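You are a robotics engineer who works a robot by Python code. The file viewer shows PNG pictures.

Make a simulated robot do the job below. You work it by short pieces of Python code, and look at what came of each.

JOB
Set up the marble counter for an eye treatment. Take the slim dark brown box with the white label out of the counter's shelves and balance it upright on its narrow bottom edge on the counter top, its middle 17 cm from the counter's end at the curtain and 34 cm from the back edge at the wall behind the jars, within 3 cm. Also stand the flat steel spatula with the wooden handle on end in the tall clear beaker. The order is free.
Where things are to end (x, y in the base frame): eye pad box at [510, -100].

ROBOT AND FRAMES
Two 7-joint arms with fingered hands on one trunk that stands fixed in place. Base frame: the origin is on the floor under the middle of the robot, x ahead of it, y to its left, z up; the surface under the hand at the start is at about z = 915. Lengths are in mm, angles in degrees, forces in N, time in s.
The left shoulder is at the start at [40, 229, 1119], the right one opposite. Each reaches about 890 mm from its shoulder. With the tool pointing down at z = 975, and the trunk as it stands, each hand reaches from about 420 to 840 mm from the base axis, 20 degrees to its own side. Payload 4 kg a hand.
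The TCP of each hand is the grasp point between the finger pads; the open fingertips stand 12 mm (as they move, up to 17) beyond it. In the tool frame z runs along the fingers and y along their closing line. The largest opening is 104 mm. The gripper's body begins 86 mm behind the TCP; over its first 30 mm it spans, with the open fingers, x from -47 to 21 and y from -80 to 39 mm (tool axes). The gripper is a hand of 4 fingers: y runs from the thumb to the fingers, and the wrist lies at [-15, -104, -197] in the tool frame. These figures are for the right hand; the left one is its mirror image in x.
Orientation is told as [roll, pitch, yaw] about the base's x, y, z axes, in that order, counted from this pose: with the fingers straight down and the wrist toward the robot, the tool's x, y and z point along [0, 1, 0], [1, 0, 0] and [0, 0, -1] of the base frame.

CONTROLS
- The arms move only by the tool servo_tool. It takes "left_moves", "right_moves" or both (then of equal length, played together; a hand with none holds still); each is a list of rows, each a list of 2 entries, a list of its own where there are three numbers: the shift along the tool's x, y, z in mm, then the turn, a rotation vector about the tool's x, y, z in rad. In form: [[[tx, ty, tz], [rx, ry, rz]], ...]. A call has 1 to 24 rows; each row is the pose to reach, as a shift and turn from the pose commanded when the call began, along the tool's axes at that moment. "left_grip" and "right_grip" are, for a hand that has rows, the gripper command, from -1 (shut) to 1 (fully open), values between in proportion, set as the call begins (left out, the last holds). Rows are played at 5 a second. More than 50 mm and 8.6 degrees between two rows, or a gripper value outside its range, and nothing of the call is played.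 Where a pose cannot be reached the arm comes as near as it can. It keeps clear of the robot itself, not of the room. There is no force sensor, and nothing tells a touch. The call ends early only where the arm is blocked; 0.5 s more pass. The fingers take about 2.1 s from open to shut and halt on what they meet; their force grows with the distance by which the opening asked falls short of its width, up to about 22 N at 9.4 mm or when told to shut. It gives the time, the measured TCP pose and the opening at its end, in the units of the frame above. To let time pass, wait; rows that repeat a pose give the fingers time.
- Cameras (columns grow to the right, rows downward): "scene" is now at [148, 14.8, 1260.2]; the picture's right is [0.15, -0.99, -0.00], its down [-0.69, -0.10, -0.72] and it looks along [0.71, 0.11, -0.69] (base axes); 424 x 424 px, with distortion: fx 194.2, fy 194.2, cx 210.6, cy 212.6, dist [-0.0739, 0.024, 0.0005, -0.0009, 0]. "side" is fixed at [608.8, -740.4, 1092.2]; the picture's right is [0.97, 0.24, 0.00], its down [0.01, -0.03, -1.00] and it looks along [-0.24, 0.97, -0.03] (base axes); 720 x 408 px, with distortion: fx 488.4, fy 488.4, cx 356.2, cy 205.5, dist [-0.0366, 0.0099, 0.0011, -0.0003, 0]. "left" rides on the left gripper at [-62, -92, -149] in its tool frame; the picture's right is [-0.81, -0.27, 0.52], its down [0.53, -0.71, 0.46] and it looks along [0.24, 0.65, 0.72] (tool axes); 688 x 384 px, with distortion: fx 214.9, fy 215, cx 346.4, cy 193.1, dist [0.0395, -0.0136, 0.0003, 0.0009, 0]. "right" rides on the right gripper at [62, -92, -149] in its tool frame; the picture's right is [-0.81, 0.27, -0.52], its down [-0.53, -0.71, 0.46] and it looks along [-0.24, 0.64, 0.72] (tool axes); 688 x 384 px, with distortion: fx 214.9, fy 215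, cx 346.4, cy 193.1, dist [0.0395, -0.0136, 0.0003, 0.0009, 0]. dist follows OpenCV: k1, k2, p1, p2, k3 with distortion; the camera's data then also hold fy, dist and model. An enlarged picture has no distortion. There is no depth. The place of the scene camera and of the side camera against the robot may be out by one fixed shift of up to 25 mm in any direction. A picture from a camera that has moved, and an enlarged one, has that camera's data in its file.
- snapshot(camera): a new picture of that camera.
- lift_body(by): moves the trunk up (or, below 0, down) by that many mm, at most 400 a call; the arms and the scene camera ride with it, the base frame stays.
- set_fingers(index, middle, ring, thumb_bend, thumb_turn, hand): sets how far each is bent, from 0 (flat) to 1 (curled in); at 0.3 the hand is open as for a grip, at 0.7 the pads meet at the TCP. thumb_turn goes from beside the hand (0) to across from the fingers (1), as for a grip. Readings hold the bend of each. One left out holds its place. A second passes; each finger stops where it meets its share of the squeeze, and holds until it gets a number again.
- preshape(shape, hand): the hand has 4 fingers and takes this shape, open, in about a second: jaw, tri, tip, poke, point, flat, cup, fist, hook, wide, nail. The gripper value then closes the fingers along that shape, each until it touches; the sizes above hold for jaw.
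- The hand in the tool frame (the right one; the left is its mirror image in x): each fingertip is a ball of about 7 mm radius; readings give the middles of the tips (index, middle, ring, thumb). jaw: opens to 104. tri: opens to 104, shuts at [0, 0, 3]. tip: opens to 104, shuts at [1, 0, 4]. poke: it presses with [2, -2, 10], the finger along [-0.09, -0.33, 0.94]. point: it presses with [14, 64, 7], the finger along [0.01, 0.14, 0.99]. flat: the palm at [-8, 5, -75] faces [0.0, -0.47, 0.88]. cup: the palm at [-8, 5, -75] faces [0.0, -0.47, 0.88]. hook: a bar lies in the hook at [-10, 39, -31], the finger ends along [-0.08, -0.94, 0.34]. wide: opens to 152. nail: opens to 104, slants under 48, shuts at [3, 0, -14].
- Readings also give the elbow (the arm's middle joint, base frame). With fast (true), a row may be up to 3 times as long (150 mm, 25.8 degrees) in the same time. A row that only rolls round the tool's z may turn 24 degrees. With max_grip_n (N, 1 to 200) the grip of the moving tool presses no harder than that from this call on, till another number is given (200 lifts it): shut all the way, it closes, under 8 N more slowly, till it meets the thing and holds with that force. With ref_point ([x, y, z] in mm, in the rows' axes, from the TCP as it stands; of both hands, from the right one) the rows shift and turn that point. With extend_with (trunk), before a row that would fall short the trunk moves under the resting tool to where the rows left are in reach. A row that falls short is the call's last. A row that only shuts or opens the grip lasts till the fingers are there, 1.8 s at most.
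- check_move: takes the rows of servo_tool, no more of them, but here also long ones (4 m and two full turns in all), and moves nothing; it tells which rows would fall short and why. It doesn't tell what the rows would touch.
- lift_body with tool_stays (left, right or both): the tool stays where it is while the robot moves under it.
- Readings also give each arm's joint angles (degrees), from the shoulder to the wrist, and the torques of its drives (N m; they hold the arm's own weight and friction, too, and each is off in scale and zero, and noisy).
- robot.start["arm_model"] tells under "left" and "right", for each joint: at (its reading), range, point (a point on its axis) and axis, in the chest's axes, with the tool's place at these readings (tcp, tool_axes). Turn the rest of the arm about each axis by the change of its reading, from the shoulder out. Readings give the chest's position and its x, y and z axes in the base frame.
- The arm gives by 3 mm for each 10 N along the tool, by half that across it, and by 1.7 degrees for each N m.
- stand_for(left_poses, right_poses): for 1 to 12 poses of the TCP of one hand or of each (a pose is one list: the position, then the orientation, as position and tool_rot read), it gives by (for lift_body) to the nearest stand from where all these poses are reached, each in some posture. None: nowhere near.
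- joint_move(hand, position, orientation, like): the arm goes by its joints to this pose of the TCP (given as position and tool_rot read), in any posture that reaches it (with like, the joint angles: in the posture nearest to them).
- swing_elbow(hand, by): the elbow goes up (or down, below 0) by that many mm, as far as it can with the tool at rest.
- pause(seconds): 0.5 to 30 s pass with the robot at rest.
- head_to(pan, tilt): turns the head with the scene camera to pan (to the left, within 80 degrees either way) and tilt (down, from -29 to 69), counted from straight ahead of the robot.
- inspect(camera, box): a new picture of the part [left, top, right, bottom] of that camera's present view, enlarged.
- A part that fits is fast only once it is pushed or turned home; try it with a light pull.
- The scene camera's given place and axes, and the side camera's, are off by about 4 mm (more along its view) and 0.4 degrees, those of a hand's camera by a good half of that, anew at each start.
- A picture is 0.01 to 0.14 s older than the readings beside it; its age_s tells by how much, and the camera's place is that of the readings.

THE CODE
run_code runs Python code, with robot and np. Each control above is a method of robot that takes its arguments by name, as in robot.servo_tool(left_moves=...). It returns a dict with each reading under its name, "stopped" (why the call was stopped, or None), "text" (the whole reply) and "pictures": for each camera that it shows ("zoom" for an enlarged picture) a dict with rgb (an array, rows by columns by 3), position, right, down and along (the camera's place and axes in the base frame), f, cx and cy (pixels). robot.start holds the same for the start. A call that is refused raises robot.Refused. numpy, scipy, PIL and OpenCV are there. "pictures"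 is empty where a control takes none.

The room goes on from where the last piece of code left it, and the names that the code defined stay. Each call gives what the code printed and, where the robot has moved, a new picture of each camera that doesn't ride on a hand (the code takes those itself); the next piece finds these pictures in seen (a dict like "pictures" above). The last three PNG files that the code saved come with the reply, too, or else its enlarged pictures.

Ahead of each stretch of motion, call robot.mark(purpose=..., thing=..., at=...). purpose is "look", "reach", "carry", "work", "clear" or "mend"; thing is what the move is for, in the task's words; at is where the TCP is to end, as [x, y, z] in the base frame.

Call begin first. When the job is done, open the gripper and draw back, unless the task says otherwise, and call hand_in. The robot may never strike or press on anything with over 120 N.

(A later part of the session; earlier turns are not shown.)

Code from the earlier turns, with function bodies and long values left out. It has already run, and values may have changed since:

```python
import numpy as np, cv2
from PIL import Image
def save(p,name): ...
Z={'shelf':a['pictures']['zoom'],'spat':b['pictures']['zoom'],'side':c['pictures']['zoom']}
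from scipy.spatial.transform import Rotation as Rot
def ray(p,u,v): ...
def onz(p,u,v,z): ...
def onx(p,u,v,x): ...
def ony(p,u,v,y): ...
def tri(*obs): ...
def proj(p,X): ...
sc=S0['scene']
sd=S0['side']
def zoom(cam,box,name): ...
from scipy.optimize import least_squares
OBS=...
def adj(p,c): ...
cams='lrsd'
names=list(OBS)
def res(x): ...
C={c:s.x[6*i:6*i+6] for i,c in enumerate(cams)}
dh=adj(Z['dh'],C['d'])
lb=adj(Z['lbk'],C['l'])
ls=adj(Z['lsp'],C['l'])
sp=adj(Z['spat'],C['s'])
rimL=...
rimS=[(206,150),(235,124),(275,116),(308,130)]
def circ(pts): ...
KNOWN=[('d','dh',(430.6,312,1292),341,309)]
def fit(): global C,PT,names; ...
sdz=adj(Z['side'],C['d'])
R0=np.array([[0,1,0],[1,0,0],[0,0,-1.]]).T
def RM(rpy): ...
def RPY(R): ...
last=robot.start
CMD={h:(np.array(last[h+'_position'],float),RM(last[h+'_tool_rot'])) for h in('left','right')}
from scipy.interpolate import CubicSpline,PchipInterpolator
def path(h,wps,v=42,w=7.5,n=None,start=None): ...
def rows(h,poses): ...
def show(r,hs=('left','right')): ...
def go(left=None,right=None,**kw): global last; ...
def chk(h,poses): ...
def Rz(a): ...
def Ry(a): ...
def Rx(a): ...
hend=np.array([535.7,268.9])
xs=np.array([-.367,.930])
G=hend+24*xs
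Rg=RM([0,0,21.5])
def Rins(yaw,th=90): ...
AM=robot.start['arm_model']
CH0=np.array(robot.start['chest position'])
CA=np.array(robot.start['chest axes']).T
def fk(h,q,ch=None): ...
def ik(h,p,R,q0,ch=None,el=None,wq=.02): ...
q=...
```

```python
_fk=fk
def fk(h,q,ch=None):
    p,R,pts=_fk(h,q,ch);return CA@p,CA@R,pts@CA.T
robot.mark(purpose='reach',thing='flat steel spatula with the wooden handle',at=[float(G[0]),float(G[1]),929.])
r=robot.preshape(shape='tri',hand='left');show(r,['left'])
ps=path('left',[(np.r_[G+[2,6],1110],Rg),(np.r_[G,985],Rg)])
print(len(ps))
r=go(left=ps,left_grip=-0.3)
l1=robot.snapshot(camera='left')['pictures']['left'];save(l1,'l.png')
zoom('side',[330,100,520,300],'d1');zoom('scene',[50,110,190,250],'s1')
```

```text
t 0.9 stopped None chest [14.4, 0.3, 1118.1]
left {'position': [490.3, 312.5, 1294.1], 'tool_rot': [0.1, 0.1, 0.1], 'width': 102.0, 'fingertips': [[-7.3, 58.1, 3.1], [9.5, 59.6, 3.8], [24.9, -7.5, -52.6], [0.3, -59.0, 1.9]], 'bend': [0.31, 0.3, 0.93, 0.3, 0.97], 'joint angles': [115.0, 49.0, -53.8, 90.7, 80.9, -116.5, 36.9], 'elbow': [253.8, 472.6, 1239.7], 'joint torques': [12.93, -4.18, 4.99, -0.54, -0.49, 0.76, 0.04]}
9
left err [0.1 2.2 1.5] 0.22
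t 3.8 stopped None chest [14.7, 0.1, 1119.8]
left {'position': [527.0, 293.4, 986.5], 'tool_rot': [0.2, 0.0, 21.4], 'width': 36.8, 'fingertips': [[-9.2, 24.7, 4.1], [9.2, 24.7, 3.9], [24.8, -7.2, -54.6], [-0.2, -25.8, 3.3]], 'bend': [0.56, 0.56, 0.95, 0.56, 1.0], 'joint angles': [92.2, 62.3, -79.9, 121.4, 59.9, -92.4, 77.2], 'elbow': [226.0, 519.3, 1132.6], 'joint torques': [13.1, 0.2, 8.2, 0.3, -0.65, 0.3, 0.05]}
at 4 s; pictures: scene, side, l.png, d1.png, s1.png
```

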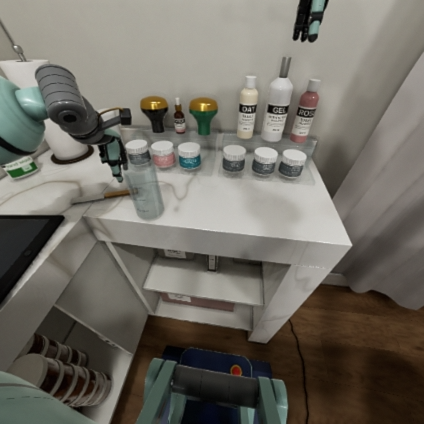

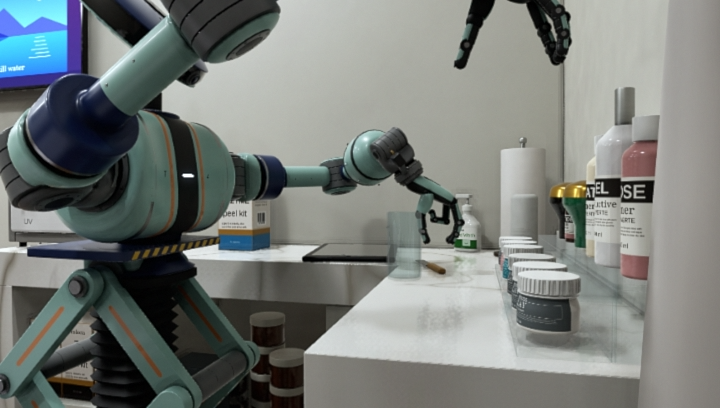

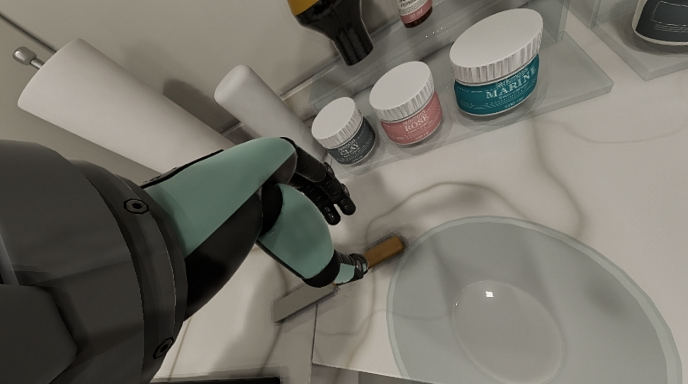

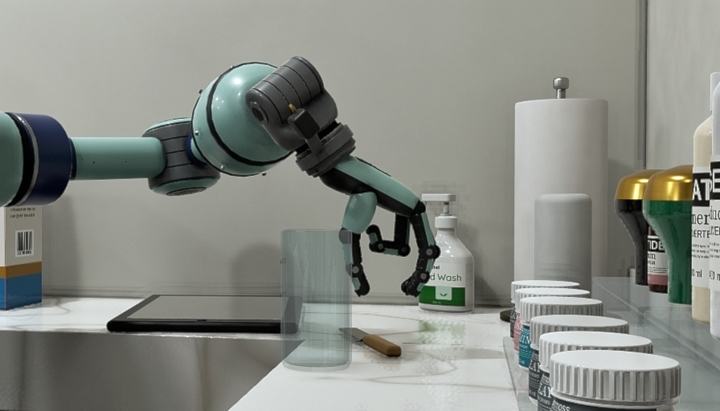

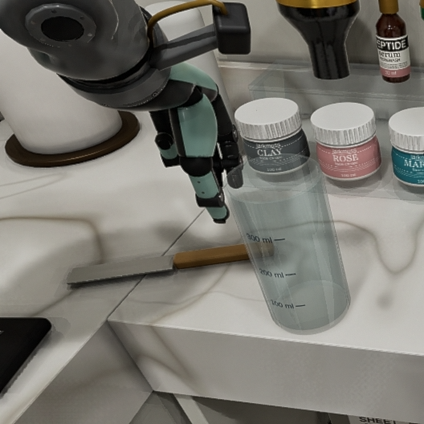

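```python
zoom('left',[265,215,425,330],'l1z');zoom('left',[380,200,688,384],'l1b');zoom('side',[405,195,475,280],'d1z')
p=adj(Z['l1z'],C['l'])
im=np.array(Z['l1z']['rgb']).copy()
ys=np.array([xs[1],-xs[0]])
for a in (0,88):
  for b in(-7.6,7.6):
    for z in (915,926.3):
        u,v=proj(p,np.r_[hend+a*xs+b*ys,z])[0];cv2.circle(im,(int(round(u)),int(round(v))),2,(255,0,0),-1)
for b in (-11,11):
    u,v=proj(p,np.r_[hend+178*xs+b*ys,921.6])[0];cv2.circle(im,(int(round(u)),int(round(v))),2,(255,0,0),-1)
Image.fromarray(im).save('l1z.png')
```

```text
at 4 s; pictures: l1b.png, d1z.png, l1z.png
```

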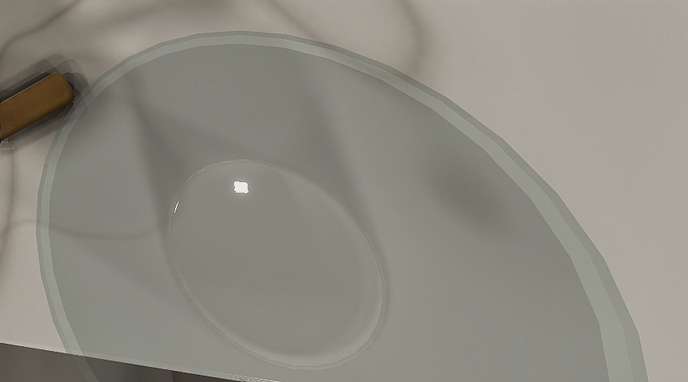

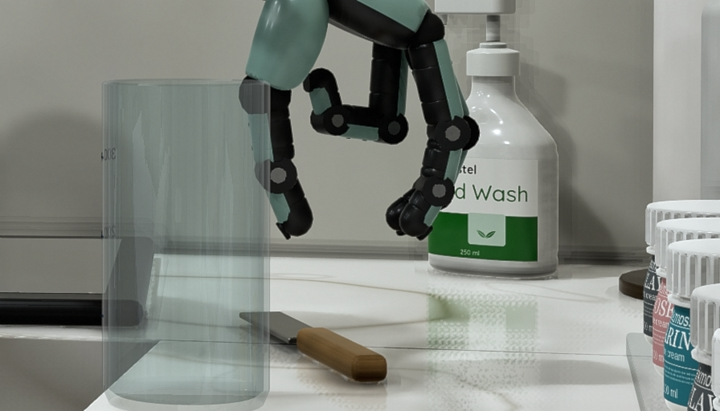

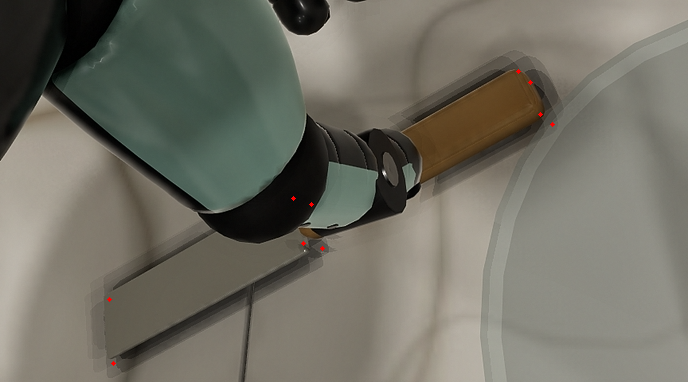

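```python
def tips(r,h):
    return np.array(r[h+'_position'])+np.array(r[h+'_fingertips'])@RM(r[h+'_tool_rot']).T
T=tips(last,'left');print(T)
p=adj(Z['d1z'],C['d']);print(proj(p,T),p['f'])
print('tip bottom',ony(p,296,237,T[3][1]),'handle bottom',ony(p,370,382,268),'handle top',ony(p,370,355,270), 'rim', ony(p,104,83,204),ony(p,270,83,204))
p=adj(Z['l1b'],C['l'])
rim2=[(38,225),(48,155),(82,92),(150,45),(245,31),(345,50),(440,93),(520,152),(590,235),(636,325),(58,330)]
inn2=[(50,225),(92,100),(243,44),(425,105),(562,245),(600,325)]
for z in (1042,1044,1046,1048): print(z,circ([onz(p,u,v,z) for u,v in rim2]),circ([onz(p,u,v,z) for u,v in inn2])[1],circ([onz(adj(Z['lbk'],C['l']),u,v,z) for u,v in rimL]))
bot=[(168,235),(185,180),(240,160),(300,175),(360,225),(385,290),(365,350),(310,369),(240,350),(190,298)]
for z in (917,920,924): print(z,circ([onz(p,u,v,z) for u,v in bot]))
```

```text
[[ 553.3  293.9  982.4]
 [ 546.6  311.   982.6]
 [ 511.3  313.7 1041.2]
 [ 503.   283.8  983.2]]
[[412.1 222.4]
 [398.5 217.8]
 [318.9  84.7]
 [293.5 220.2]] 2357.0
tip bottom [504.2 283.8 975.9] handle bottom [537.2 268.  916.3] handle top [537.  270.  927.6] rim [ 433.5  204.  1045.5] [ 501.2  204.  1046. ]
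1042 (array([467.1, 203.5]), np.float64(36.0960154603365), np.float64(0.20361710007763256)) 33.4501003900336 (array([467.6, 203.7]), np.float64(34.335152194470105), np.float64(0.21864096788683862))
1044 (array([467. , 203.5]), np.float64(35.31794053169088), np.float64(0.19922799068162192)) 32.72906001639388 (array([467.2, 203.9]), np.float64(34.16402527076955), np.float64(0.2175512579587167))
1046 (array([466.9, 203.4]), np.float64(34.539865603038855), np.float64(0.19483888128562596)) 32.00801964275639 (array([466.9, 204.1]), np.float64(33.99289834707699), np.float64(0.2164615480306002))
1048 (array([466.9, 203.4]), np.float64(33.76179067438345), np.float64(0.19044977188961384)) 31.286979269120106 (array([466.6, 204.4]), np.float64(33.821771423371764), np.float64(0.2153718381024814))
917 (array([466.7, 203.5]), np.float64(32.164992515759835), np.float64(0.35346969622162017))
920 (array([466.6, 203.5]), np.float64(31.721913709106794), np.float64(0.3486005848387324))
924 (array([466.6, 203.4]), np.float64(31.131141966891445), np.float64(0.34210843632817417))
at 4 s; pictures: none, as the robot has not moved
```

```python
hend=np.array([536.3,269.]);G=hend+20*xs
BK=np.array([467,203.6])
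robot.mark(purpose='reach',thing='flat steel spatula with the wooden handle',at=[float(G[0]),float(G[1]),926.5])
ps=[(np.r_[G+[-.5,1.5],967],Rg),(np.r_[G,946],Rg),(np.r_[G,932],Rg),(np.r_[G,926.5],Rg)]
r=go(left=ps)
zoom('side',[395,180,485,285],'d1z');zoom('left',[265,150,425,290],'l1z');zoom('scene',[70,110,180,230],'s1')
```

```text
left err [-0.2  1.3  2.2] 0.32
t 4.9 stopped None chest [14.7, 0.1, 1119.8]
left {'position': [528.8, 288.9, 928.7], 'tool_rot': [0.3, 0.0, 21.4], 'width': 36.8, 'fingertips': [[-9.2, 24.7, 4.1], [9.2, 24.7, 3.9], [24.8, -7.2, -54.6], [-0.2, -25.8, 3.3]], 'bend': [0.56, 0.56, 0.95, 0.56, 1.0], 'joint angles': [85.5, 62.2, -82.5, 122.3, 52.8, -88.0, 80.7], 'elbow': [227.3, 522.6, 1109.6], 'joint torques': [12.42, 1.17, 8.14, 1.01, -0.89, 0.43, 0.03]}
at 5 s; pictures: scene, side, d1z.png, l1z.png, s1.png
```

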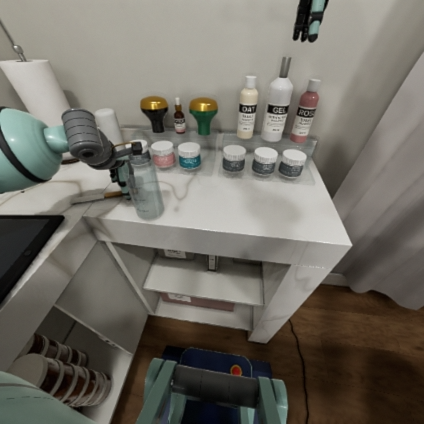

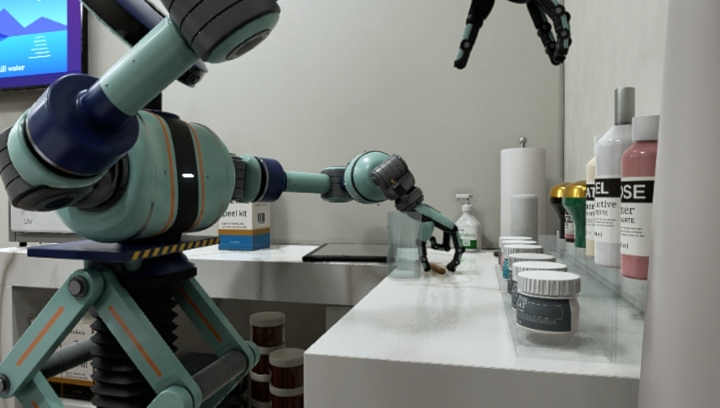

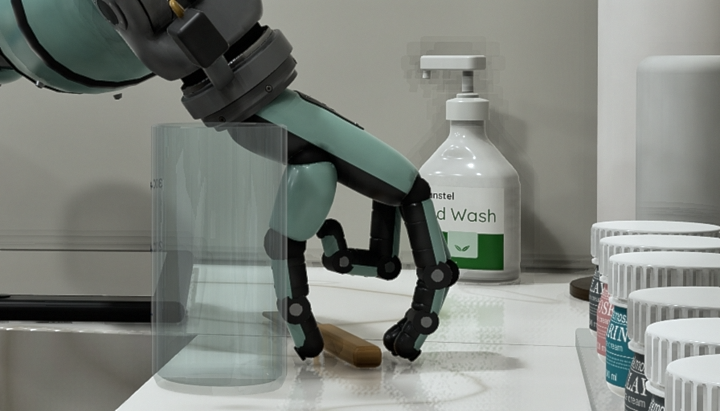

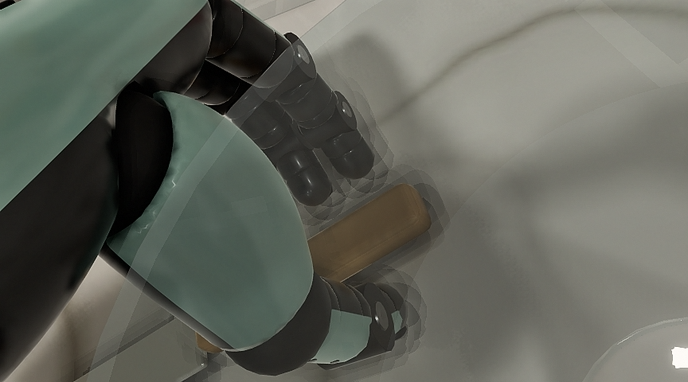

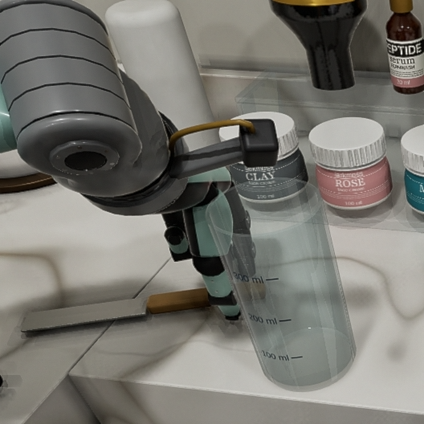

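```python
r=go(left=[(np.r_[G+[0,-.5],924.6],Rg)]*5,left_grip=-1,max_grip_n=12)
zoom('side',[405,230,475,285],'d1z');zoom('left',[265,150,425,290],'l1z')
```

```text
left err [ 0.6 -0.9  2.2] 0.22
t 6.4 stopped None chest [14.6, 0.0, 1119.8]
left {'position': [529.6, 286.2, 926.8], 'tool_rot': [0.2, 0.0, 21.4], 'width': 10.1, 'fingertips': [[-8.4, 11.6, 3.9], [9.8, 11.4, 3.9], [24.8, -7.2, -54.6], [-0.7, -16.3, 4.1]], 'bend': [0.66, 0.66, 0.95, 0.65, 1.0], 'joint angles': [85.4, 62.1, -82.6, 122.3, 52.8, -88.0, 80.9], 'elbow': [225.9, 516.9, 1110.3], 'joint torques': [12.02, 0.6, 7.1, 0.86, -0.67, 0.23, -0.03]}
at 6 s; pictures: scene, side, d1z.png, l1z.png
```

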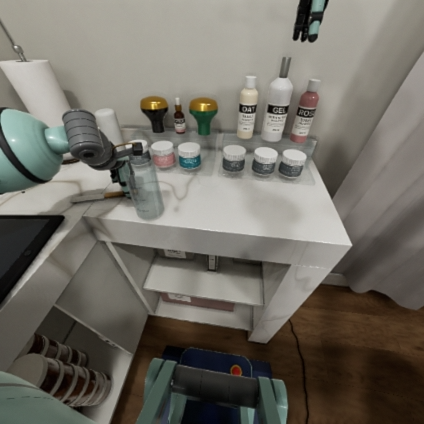

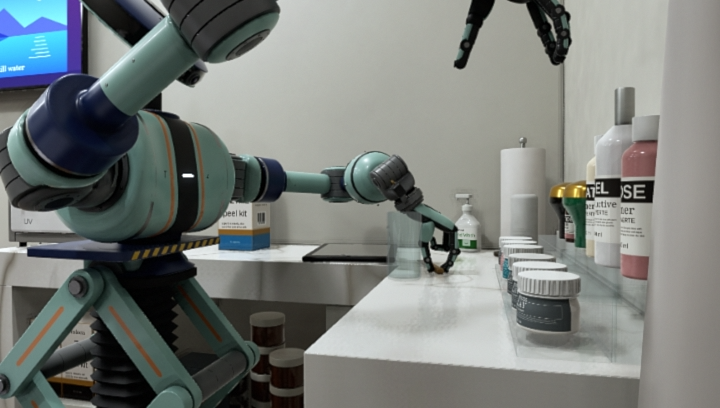

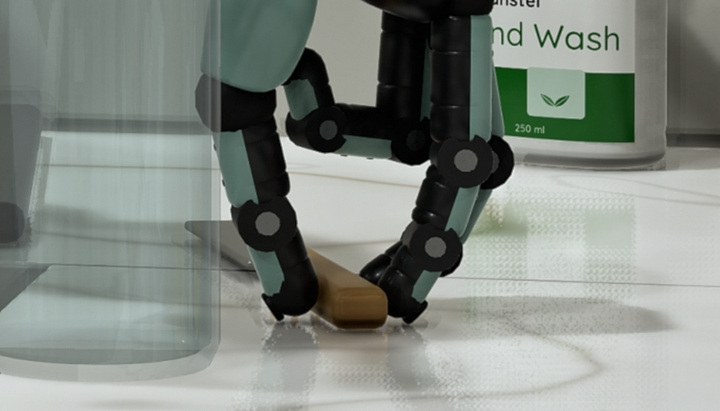

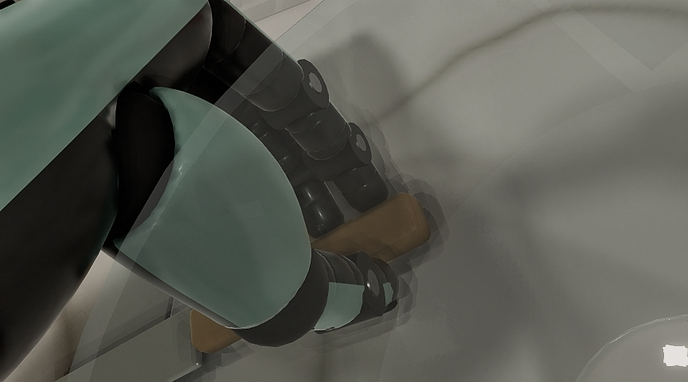

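```python
robot.mark(purpose='carry',thing='flat steel spatula with the wooden handle',at=[467.,183.,1078.])
ps=[(np.r_[G+[0,dy],z],Rg) for z,dy in((932,0),(945,1),(967,3),(997,6),(1025,9),(1040,11))]
r=go(left=ps)
zoom('side',[360,150,490,280],'d1z');zoom('left',[240,150,425,330],'l1z');zoom('scene',[20,80,170,230],'s1')
```

```text
left err [-0.2  1.4  2.6] 0.24
t 8.2 stopped None chest [15.5, -1.0, 1115.9]
left {'position': [528.8, 300.0, 1042.6], 'tool_rot': [0.2, 0.1, 21.6], 'width': 9.4, 'fingertips': [[-9.1, 9.8, 4.0], [9.8, 11.4, 3.9], [24.5, -5.1, -66.3], [0.2, -15.4, 3.3]], 'bend': [0.67, 0.67, 1.0, 0.65, 1.0], 'joint angles': [98.9, 61.3, -77.4, 117.8, 66.3, -96.7, 72.8], 'elbow': [228.3, 517.3, 1152.0], 'joint torques': [12.7, -1.51, 8.02, -0.16, -0.92, 0.43, 0.07]}
at 8 s; pictures: scene, side, d1z.png, l1z.png, s1.png
```

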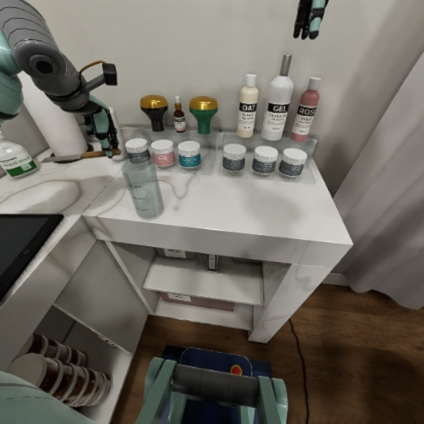

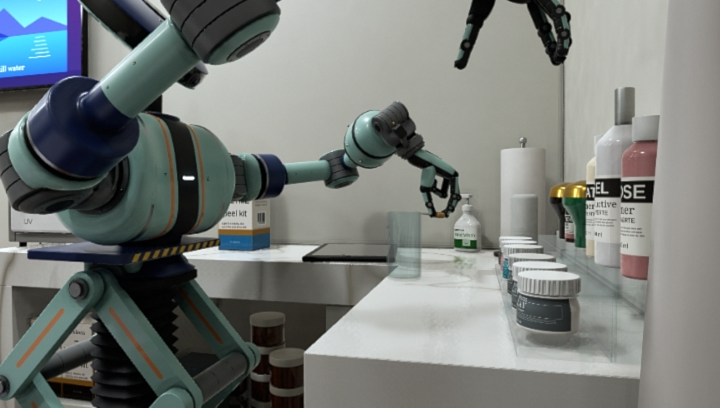

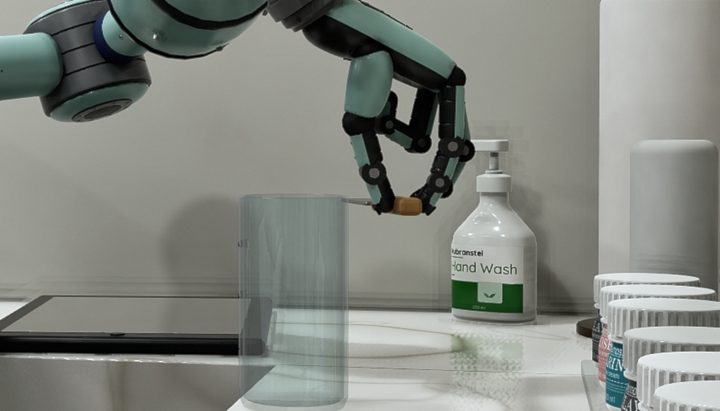

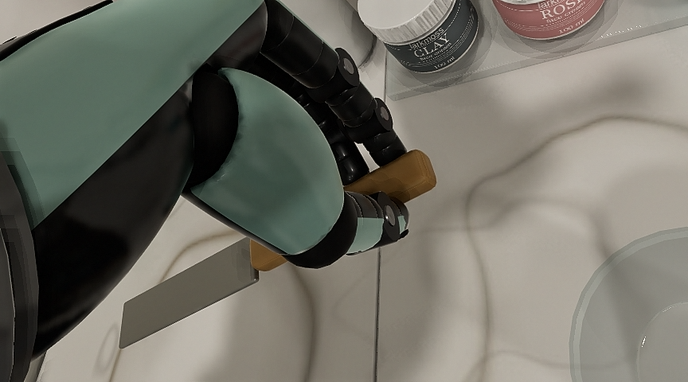

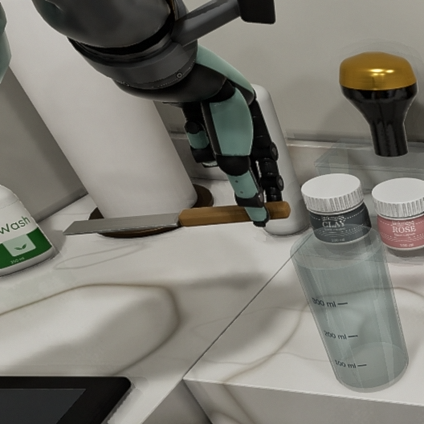

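```python
pl=adj(Z['l1z'],C['l']);psn=adj(Z['s1'],C['s']);pd=adj(Z['d1z'],C['d'])
def tool(X,h='left',r=None):
    r=r or last;return RM(r[h+'_tool_rot']).T@(np.array(X)-np.array(r[h+'_position']))
for n,o in dict(tipfar=[(pl,122,305),(psn,74,222)],tipnear=[(pl,120,348),(psn,63,233)],end=[(pl,430,170),(psn,288,210),(pd,412,207)],neck=[(pl,258,279),(psn,178,225)]).items():
    X,e=tri(*o);print(n,X,e,tool(X))
TIP=np.array([158,-2,5.])
def ins(yaw,th,tipz,off=14):
    R=Rins(yaw,th);back=Rz(yaw)@np.array([0,1,0.])
    tip0=np.r_[BK,921]+back*off
    tip=tip0+R[:,0]*(tipz-921)/R[2,0]
    return tip-R@TIP,R
for z in (1070,921): print(ins(-8,76,z)[0])
wp=[(np.array([505,270,1160.]),Rins(8,35)),ins(-8,76,1072)]
ps=path('left',wp);print(len(ps))
q=np.array(last['left_joint angles'])
for p,R in ps+[ins(-8,76,1000),ins(-8,76,921)]:
    q,e,pts=ik('left',p,R,q);print(p,'tip',p+R@TIP,q,pts[3])
chk('left',ps+[ins(-8,76,1000),ins(-8,76,921)]);
```

```text
tipfar [ 488.8  454.4 1036.4] [0.8, 0.8] [158.3  19.7   6.7]
tipnear [ 469.6  446.9 1036.5] [0.1, 0.1] [158.4  -1.    6.6]
end [ 534.1  280.8 1036.5] [1.0, 0.4, 0.8] [-19.9  -2.1   6. ]
neck [ 497.4  362.9 1035.6] [0.3, 0.3] [70.  -6.   7.2]
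[ 461.1  147.3 1224.5]
[ 466.3  184.1 1075.5]
13
[ 527.9  298.5 1048.7] tip [ 470.5  445.3 1037.8] [ 98.7  62.6 -76.4 118.   67.5 -94.5  72.4] [ 236.7  521.3 1150.3]
[ 524.3  296.4 1074.4] tip [ 474.4  443.7 1045.7] [ 99.4  65.7 -73.1 117.6  72.6 -90.   70.2] [ 219.9  531.  1151.8]
[ 520.3  292.2 1098.8] tip [ 478.4  437.6 1052.8] [ 99.8  68.2 -70.1 116.8  77.9 -85.5  68.2] [ 205.7  538.3 1152.3]
[ 515.8  286.2 1121.5] tip [ 481.9  427.3 1058.7] [ 99.9  70.2 -67.5 115.8  83.4 -81.2  66.5] [ 194.   543.8 1151.9]
[ 510.7  278.8 1142. ] tip [ 484.4  413.2 1063.1] [ 99.5  71.9 -65.3 114.8  89.  -76.9  65.2] [ 184.2  548.1 1150.6]
[ 505.2  270.3 1159.4] tip [ 485.4  395.8 1065.2] [ 98.7  73.5 -63.5 113.9  94.5 -72.4  64.2] [ 175.5  551.7 1148.4]
[ 499.3  259.3 1174.3] tip [ 485.1  373.8 1066.2] [ 97.6  74.8 -62.2 113.6  99.9 -67.8  63.7] [ 168.6  554.4 1145.8]
[ 492.8  244.1 1188. ] tip [ 484.1  345.9 1067.4] [ 96.2  75.5 -61.1 113.8 104.9 -62.9  63.6] [ 164.5  556.1 1143.1]
[ 486.   225.3 1200.3] tip [ 481.9  313.1 1068.8] [ 94.6  75.9 -60.2 114.6 109.6 -57.6  63.7] [ 163.   556.8 1140.1]
[ 478.8  203.9 1210.7] tip [ 478.4  276.3 1070.2] [ 92.6  75.8 -59.6 115.9 113.8 -51.8  64.1] [ 164.   556.7 1136.7]
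[ 471.4  180.3 1219. ] tip [ 473.3  236.4 1071.2] [ 90.4  75.3 -59.2 117.7 117.4 -45.5  64.5] [ 167.7  555.6 1132.6]
[ 463.7  155.4 1225.1] tip [ 466.4  194.5 1071.9] [ 87.8  74.2 -58.9 119.8 120.5 -38.9  64.9] [ 174.2  553.5 1127.3]
[ 461.   146.9 1226.5] tip [ 463.7  180.2 1072. ] [ 86.9  73.7 -58.9 120.6 121.5 -36.6  65. ] [ 177.1  552.5 1125.3]
[ 463.5  164.6 1154.5] tip [ 466.2  198.  1000. ] [ 75.7  79.1 -60.3 123.1 129.3 -29.8  48.5] [ 146.4  562.4 1108.7]
[ 466.3  184.1 1075.5] tip [468.9 217.5 921. ] [ 61.7  82.1 -60.4 122.2 143.4 -25.2  23.7] [ 126.2  566.7 1095.3]
every row is in reach
left fingertips at the last pose, as now bent (base frame): [[475.0, 177.0, 1084.0], [477.0, 181.0, 1066.0], [470.0, 254.0, 1068.0], [450.0, 183.0, 1075.0]]
at 8 s; pictures: scene, side
```

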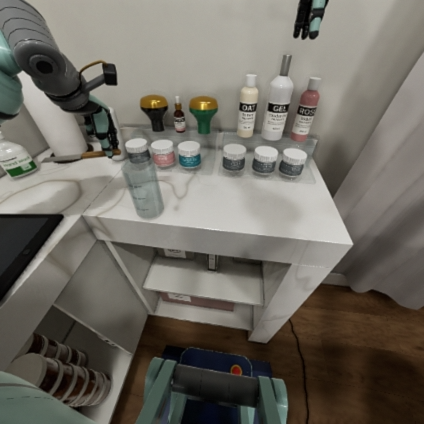

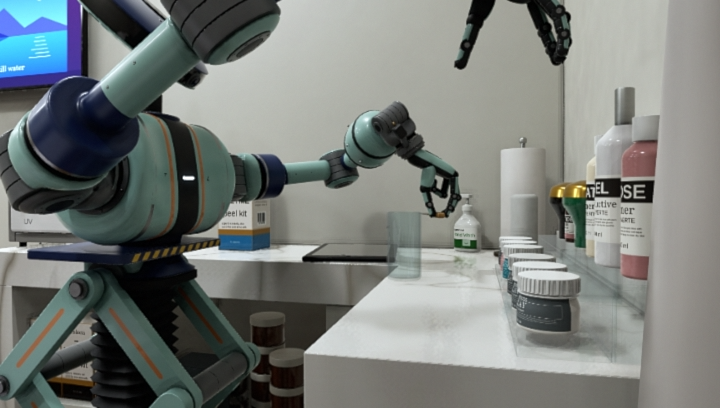

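```python
TIP=np.array([158.3,9.3,6.6])
def ins(yaw,th,tipz,off):
    R=Rins(yaw,th)@Rz(-3.7);back=Rz(yaw)@np.array([0,1,0.])
    tip=np.r_[BK,tipz]+back*off
    return tip-R@TIP,R
wp=[(np.array([505,272,1162.]),Rins(8,35)),ins(-8,76,1072,-6)]
ps=path('left',wp);print(len(ps),[np.round(p+R@TIP).tolist() for p,R in ps])
r=go(left=ps)
zoom('side',[340,100,480,280],'d1z');zoom('left',[150,150,450,384],'l1z');zoom('scene',[60,40,230,230],'s1')
```

```text
13 [[481.0, 450.0, 1036.0], [486.0, 448.0, 1045.0], [490.0, 441.0, 1052.0], [493.0, 431.0, 1058.0], [496.0, 417.0, 1063.0], [497.0, 399.0, 1066.0], [496.0, 378.0, 1067.0], [494.0, 352.0, 1068.0], [490.0, 321.0, 1069.0], [485.0, 286.0, 1071.0], [478.0, 249.0, 1071.0], [470.0, 211.0, 1072.0], [466.0, 198.0, 1072.0]]
left err [0.2 0.2 1.4] 0.26
t 11.2 stopped None chest [15.0, 0.1, 1118.8]
left {'position': [462.8, 166.1, 1228.9], 'tool_rot': [-75.8, 3.4, -7.1], 'width': 9.4, 'fingertips': [[-9.1, 9.8, 4.0], [8.9, 11.7, 2.6], [25.6, -3.9, -66.0], [-1.7, -15.3, 2.9]], 'bend': [0.67, 0.67, 1.0, 0.65, 1.0], 'joint angles': [86.7, 75.0, -57.1, 118.6, 123.9, -41.3, 65.6], 'elbow': [157.7, 554.8, 1128.3], 'joint torques': [9.75, 1.08, 7.76, -0.98, 0.01, 1.26, -0.05]}
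at 11 s; pictures: scene, side, d1z.png, l1z.png, s1.png
```

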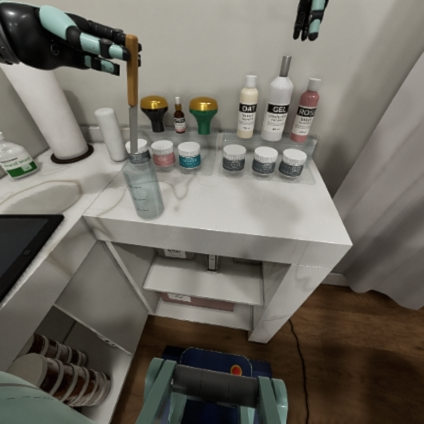

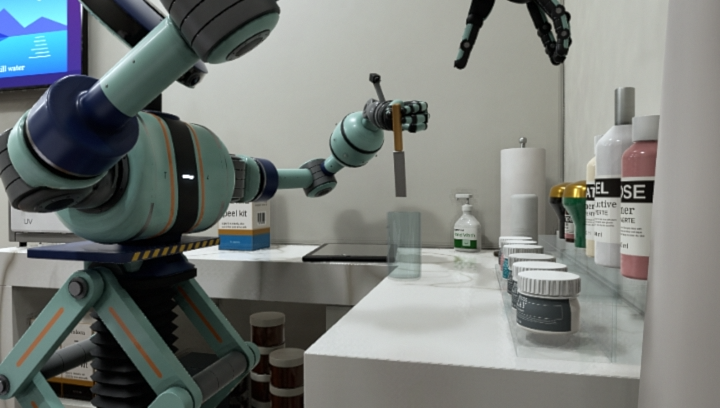

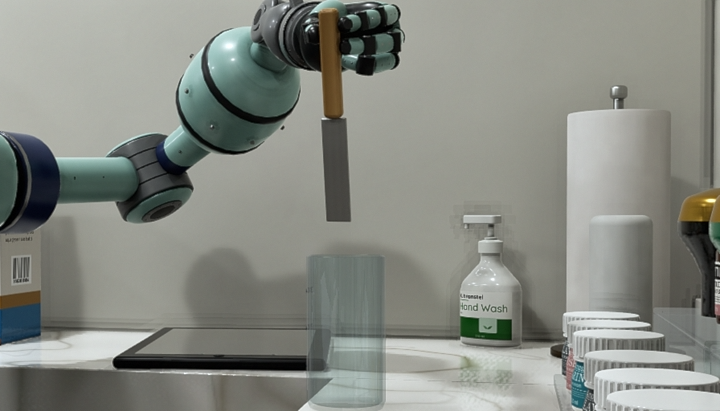

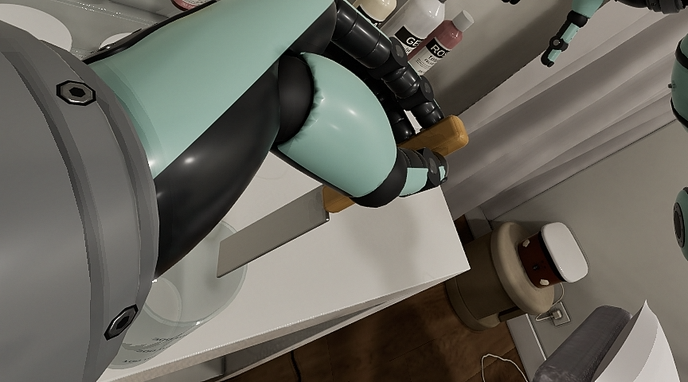

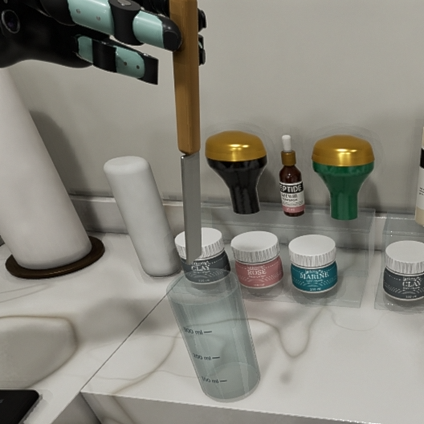

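```python
pl=adj(Z['l1z'],C['l']);psn=adj(Z['s1'],C['s']);pd=adj(Z['d1z'],C['d'])
for n,o in dict(tipfar=[(pl,219,243),(pd,351,221)],tipnear=[(pl,217,277),(psn,188,263),(pd,326,221)],end=[(pl,463,130),(pd,328,9)],ringlow=[(psn,155,84),(pd,366,75)]).items():
    X,e=tri(*o);print(n,X,e,tool(X))
p,R=ins(-8,76,924,16);print(p,'ring low',[p+R@np.array(a) for a in([36,5,-40],[38,30,-40],[34,-4,-66],[18,12,3],[10,-16,3])])
```

```text
tipfar [ 471.7  203.1 1076.3] [0.1, 0.1] [156.7  13.3   0.6]
tipnear [ 451.4  203.8 1076.8] [1.2, 1.5, 1.7] [156.9  -6.9   2.6]
end [ 457.6  161.2 1250. ] [0.7, 0.7] [-21.5  -5.8   0.2]
ringlow [ 484.   205.3 1201.3] [0.4, 0.4] [ 35.9  17.8 -33.7]
[ 465.7  187.7 1079.5] ring low [array([ 475. ,  234.4, 1054. ]), array([ 499.7,  231.8, 1050.5]), array([ 469.6,  260. , 1062.8]), array([ 476.6,  187.8, 1060.6]), array([ 449.2,  189.2, 1070.1])]
at 11 s; pictures: none, as the robot has not moved
```

```python
p0,Rc=CMD['left'];tipnow=np.array([461.5,203.5,1076.5])
d=lambda t:p0+np.array(t)-tipnow
robot.mark(purpose='carry',thing='flat steel spatula with the wooden handle',at=[float(x) for x in d([469,220,926.5])])
ps=path('left',[(d([465,204,1030]),Rc),(d([469,220,926.5]),Rc)],v=28)
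r=go(left=ps)
zoom('side',[370,175,450,285],'d1z');zoom('scene',[80,110,190,230],'s1')
```

```text
left err [-1.9 -0.2  0.5] 0.15
t 12.9 stopped None chest [14.9, 0.2, 1118.8]
left {'position': [468.2, 182.2, 1078.0], 'tool_rot': [-75.9, 3.5, -7.0], 'width': 9.4, 'fingertips': [[-9.1, 9.8, 4.0], [8.9, 11.7, 2.6], [25.6, -3.9, -66.0], [-0.2, -15.8, 2.9]], 'bend': [0.67, 0.67, 1.0, 0.65, 1.0], 'joint angles': [61.1, 81.5, -57.8, 122.5, 135.7, -26.9, 34.9], 'elbow': [115.5, 563.6, 1096.6], 'joint torques': [9.05, 6.78, 8.29, 1.34, 0.18, 0.97, -0.01]}
at 13 s; pictures: scene, side, d1z.png, s1.png
```

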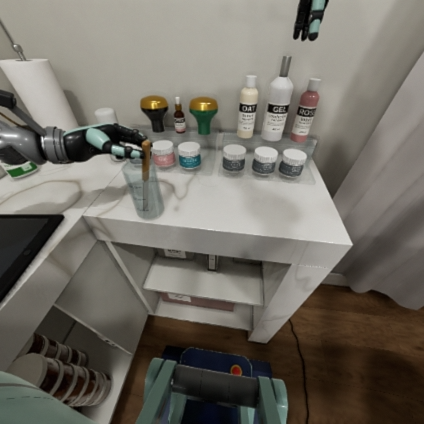

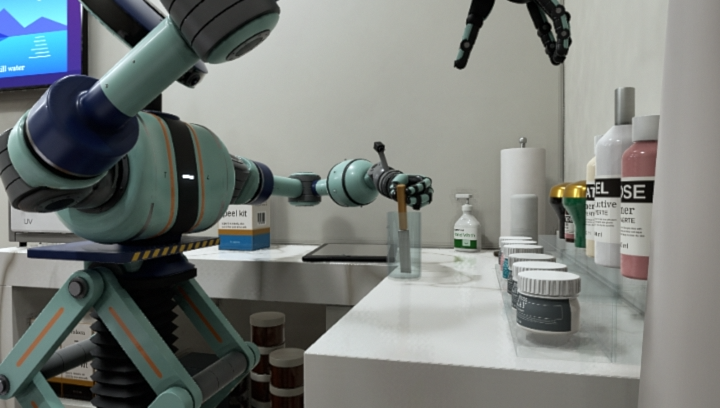

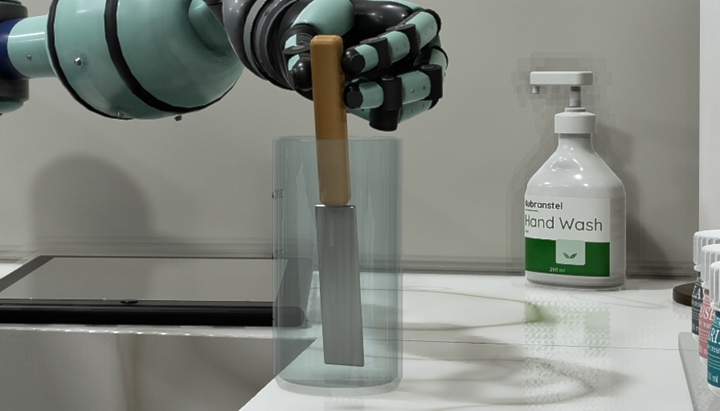

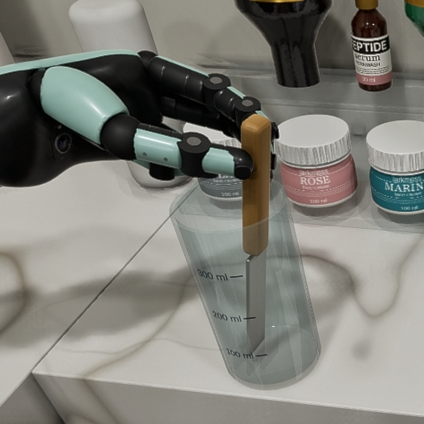

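```python
robot.mark(purpose='clear',thing='flat steel spatula with the wooden handle',at=[475.,270.,1140.])
r=go(left=[CMD['left']],left_grip=-0.2)
zoom('side',[370,175,450,285],'d1z');zoom('scene',[80,110,190,230],'s1');zoom('scene',[130,330,300,424],'sb')
```

```text
left err [-2.1 -0.4  1. ] 0.23
t 14.5 stopped None chest [14.9, 0.1, 1118.8]
left {'position': [468.0, 182.0, 1078.5], 'tool_rot': [-75.9, 3.4, -7.0], 'width': 40.2, 'fingertips': [[-9.0, 27.4, 4.1], [8.4, 26.9, 3.7], [25.1, -5.9, -55.4], [-0.4, -28.8, 3.2]], 'bend': [0.54, 0.54, 0.95, 0.55, 1.0], 'joint angles': [61.3, 81.5, -57.8, 122.5, 135.5, -27.0, 35.2], 'elbow': [115.5, 563.6, 1096.6], 'joint torques': [9.05, 6.21, 8.35, 1.06, 0.17, 0.88, -0.05]}
at 15 s; pictures: scene, side, d1z.png, s1.png, sb.png
```

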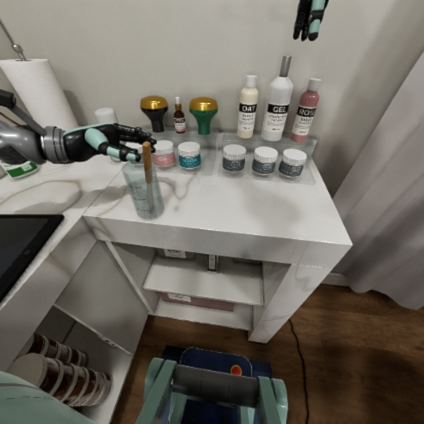

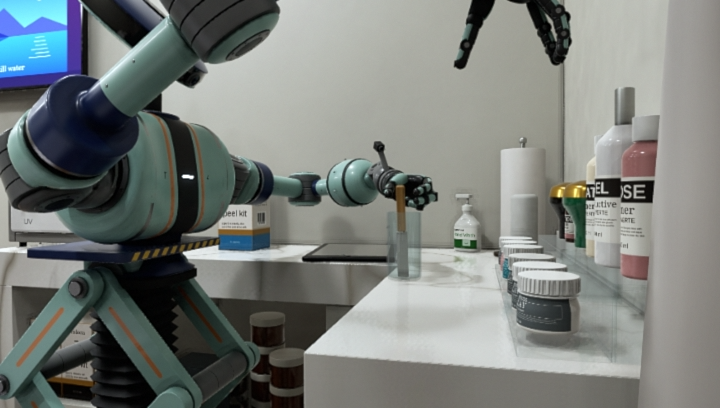

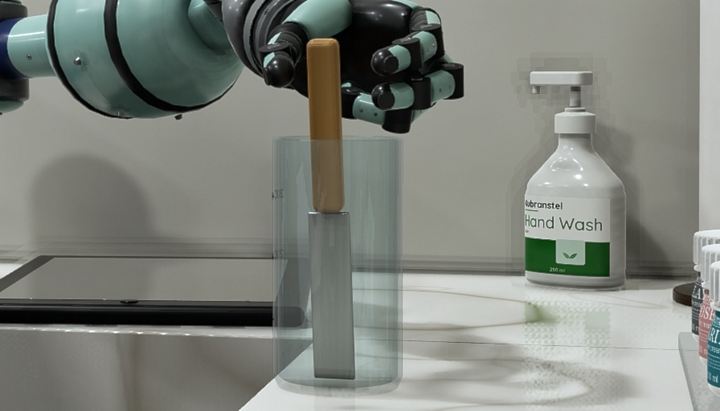

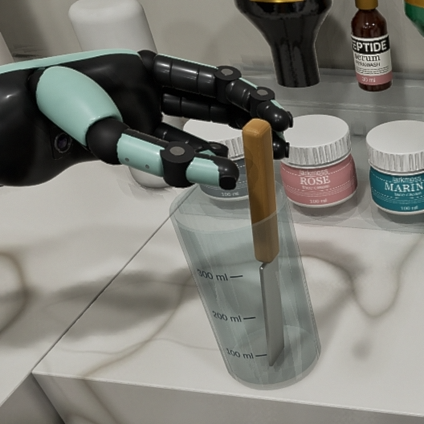

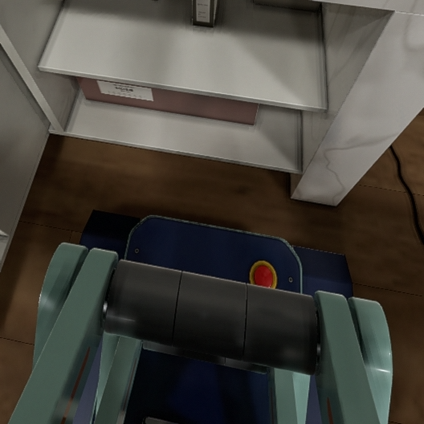

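```python
psn=adj(Z['s1'],C['s']);pd=adj(Z['d1z'],C['d'])
print(tri((psn,257,126),(pd,323,40)),tri((psn,268,366),(pd,314,377)),tri((psn,283,348),(pd,355,378)))
print(tips(last,'left'))
s0=adj(sc,C['s']);d0=adj(sd,C['d'])
print('side counter edge',onz(s0,84,216,915),onz(s0,40,262,915),onz(s0,0,307,915))
print('tablet',onz(s0,64,215,925),onz(s0,0,303,925),onz(d0,303,259,920),onz(d0,387,261,920))
print('peel kit',onz(d0,219,250,915),onz(d0,252,251,915),onz(d0,270,247,915),'far edge', onz(d0,20,253,915),onz(d0,280,262,915))
sb=adj(Z['sb'],C['s'])
for y in(-100,-130,-160): print(y,'hinge',ony(d0,78,287,y),'rear knee',ony(d0,3,385,y),'front knee',ony(d0,235,372,y),'plate',ony(d0,28,252,y),ony(d0,133,255,y))
print('bar',tri((sb,318,335),(d0,222,368)),tri((sb,108,297),(d0,250,350)))
zoom('side',[0,230,330,408],'b');zoom('side',[370,175,450,285],'d1z');zoom('scene',[80,110,190,230],'s1')
```

```text
(array([ 464.1,  172.7, 1097.1]), [0.1, 0.1]) (array([455.1, 203.8, 920.3]), [0.4, 0.4]) (array([476.5, 200.6, 920.3]), [0.7, 0.7])
[[ 494.9  172.5 1084.6]
 [ 493.9  177.3 1067.9]
 [ 468.8  242.2 1068. ]
 [ 439.1  182.3 1079.8]]
side counter edge [429.  369.5 915. ] [292.8 381.4 915. ] [203.6 382.1 915. ]
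tablet [416.3 412.2 925. ] [207.3 377.1 925. ] [187.7 396.2 920. ] [397.  408.3 920. ]
peel kit [-136.7  561.6  915. ] [-29.6 561.4 915. ] [-21.8 672.8 915. ] far edge [-654.7  357.5  915. ] [138.9 366.5 915. ]
-100 hinge [ -16.7 -100.   933. ] rear knee [-178.2 -100.   756.3] front knee [ 260.6 -100.   820.2] plate [-117.1 -100.   986.6] [  88.4 -100.   987.9]
-130 hinge [  12.  -130.   939.9] rear knee [-142.1 -130.   771.5] front knee [ 276.5 -130.   832.4] plate [ -83.7 -130.   991.1] [ 112.2 -130.   992.3]
-160 hinge [  40.7 -160.   946.9] rear knee [-105.9 -160.   786.6] front knee [ 292.3 -160.   844.5] plate [ -50.4 -160.   995.5] [ 136.  -160.   996.7]
bar (array([187.9, -61.1, 804.9]), [26.0, 26.0]) (array([177.2,  87.6, 784.8]), [14.5, 14.5])
at 15 s; pictures: b.png, d1z.png, s1.png
```

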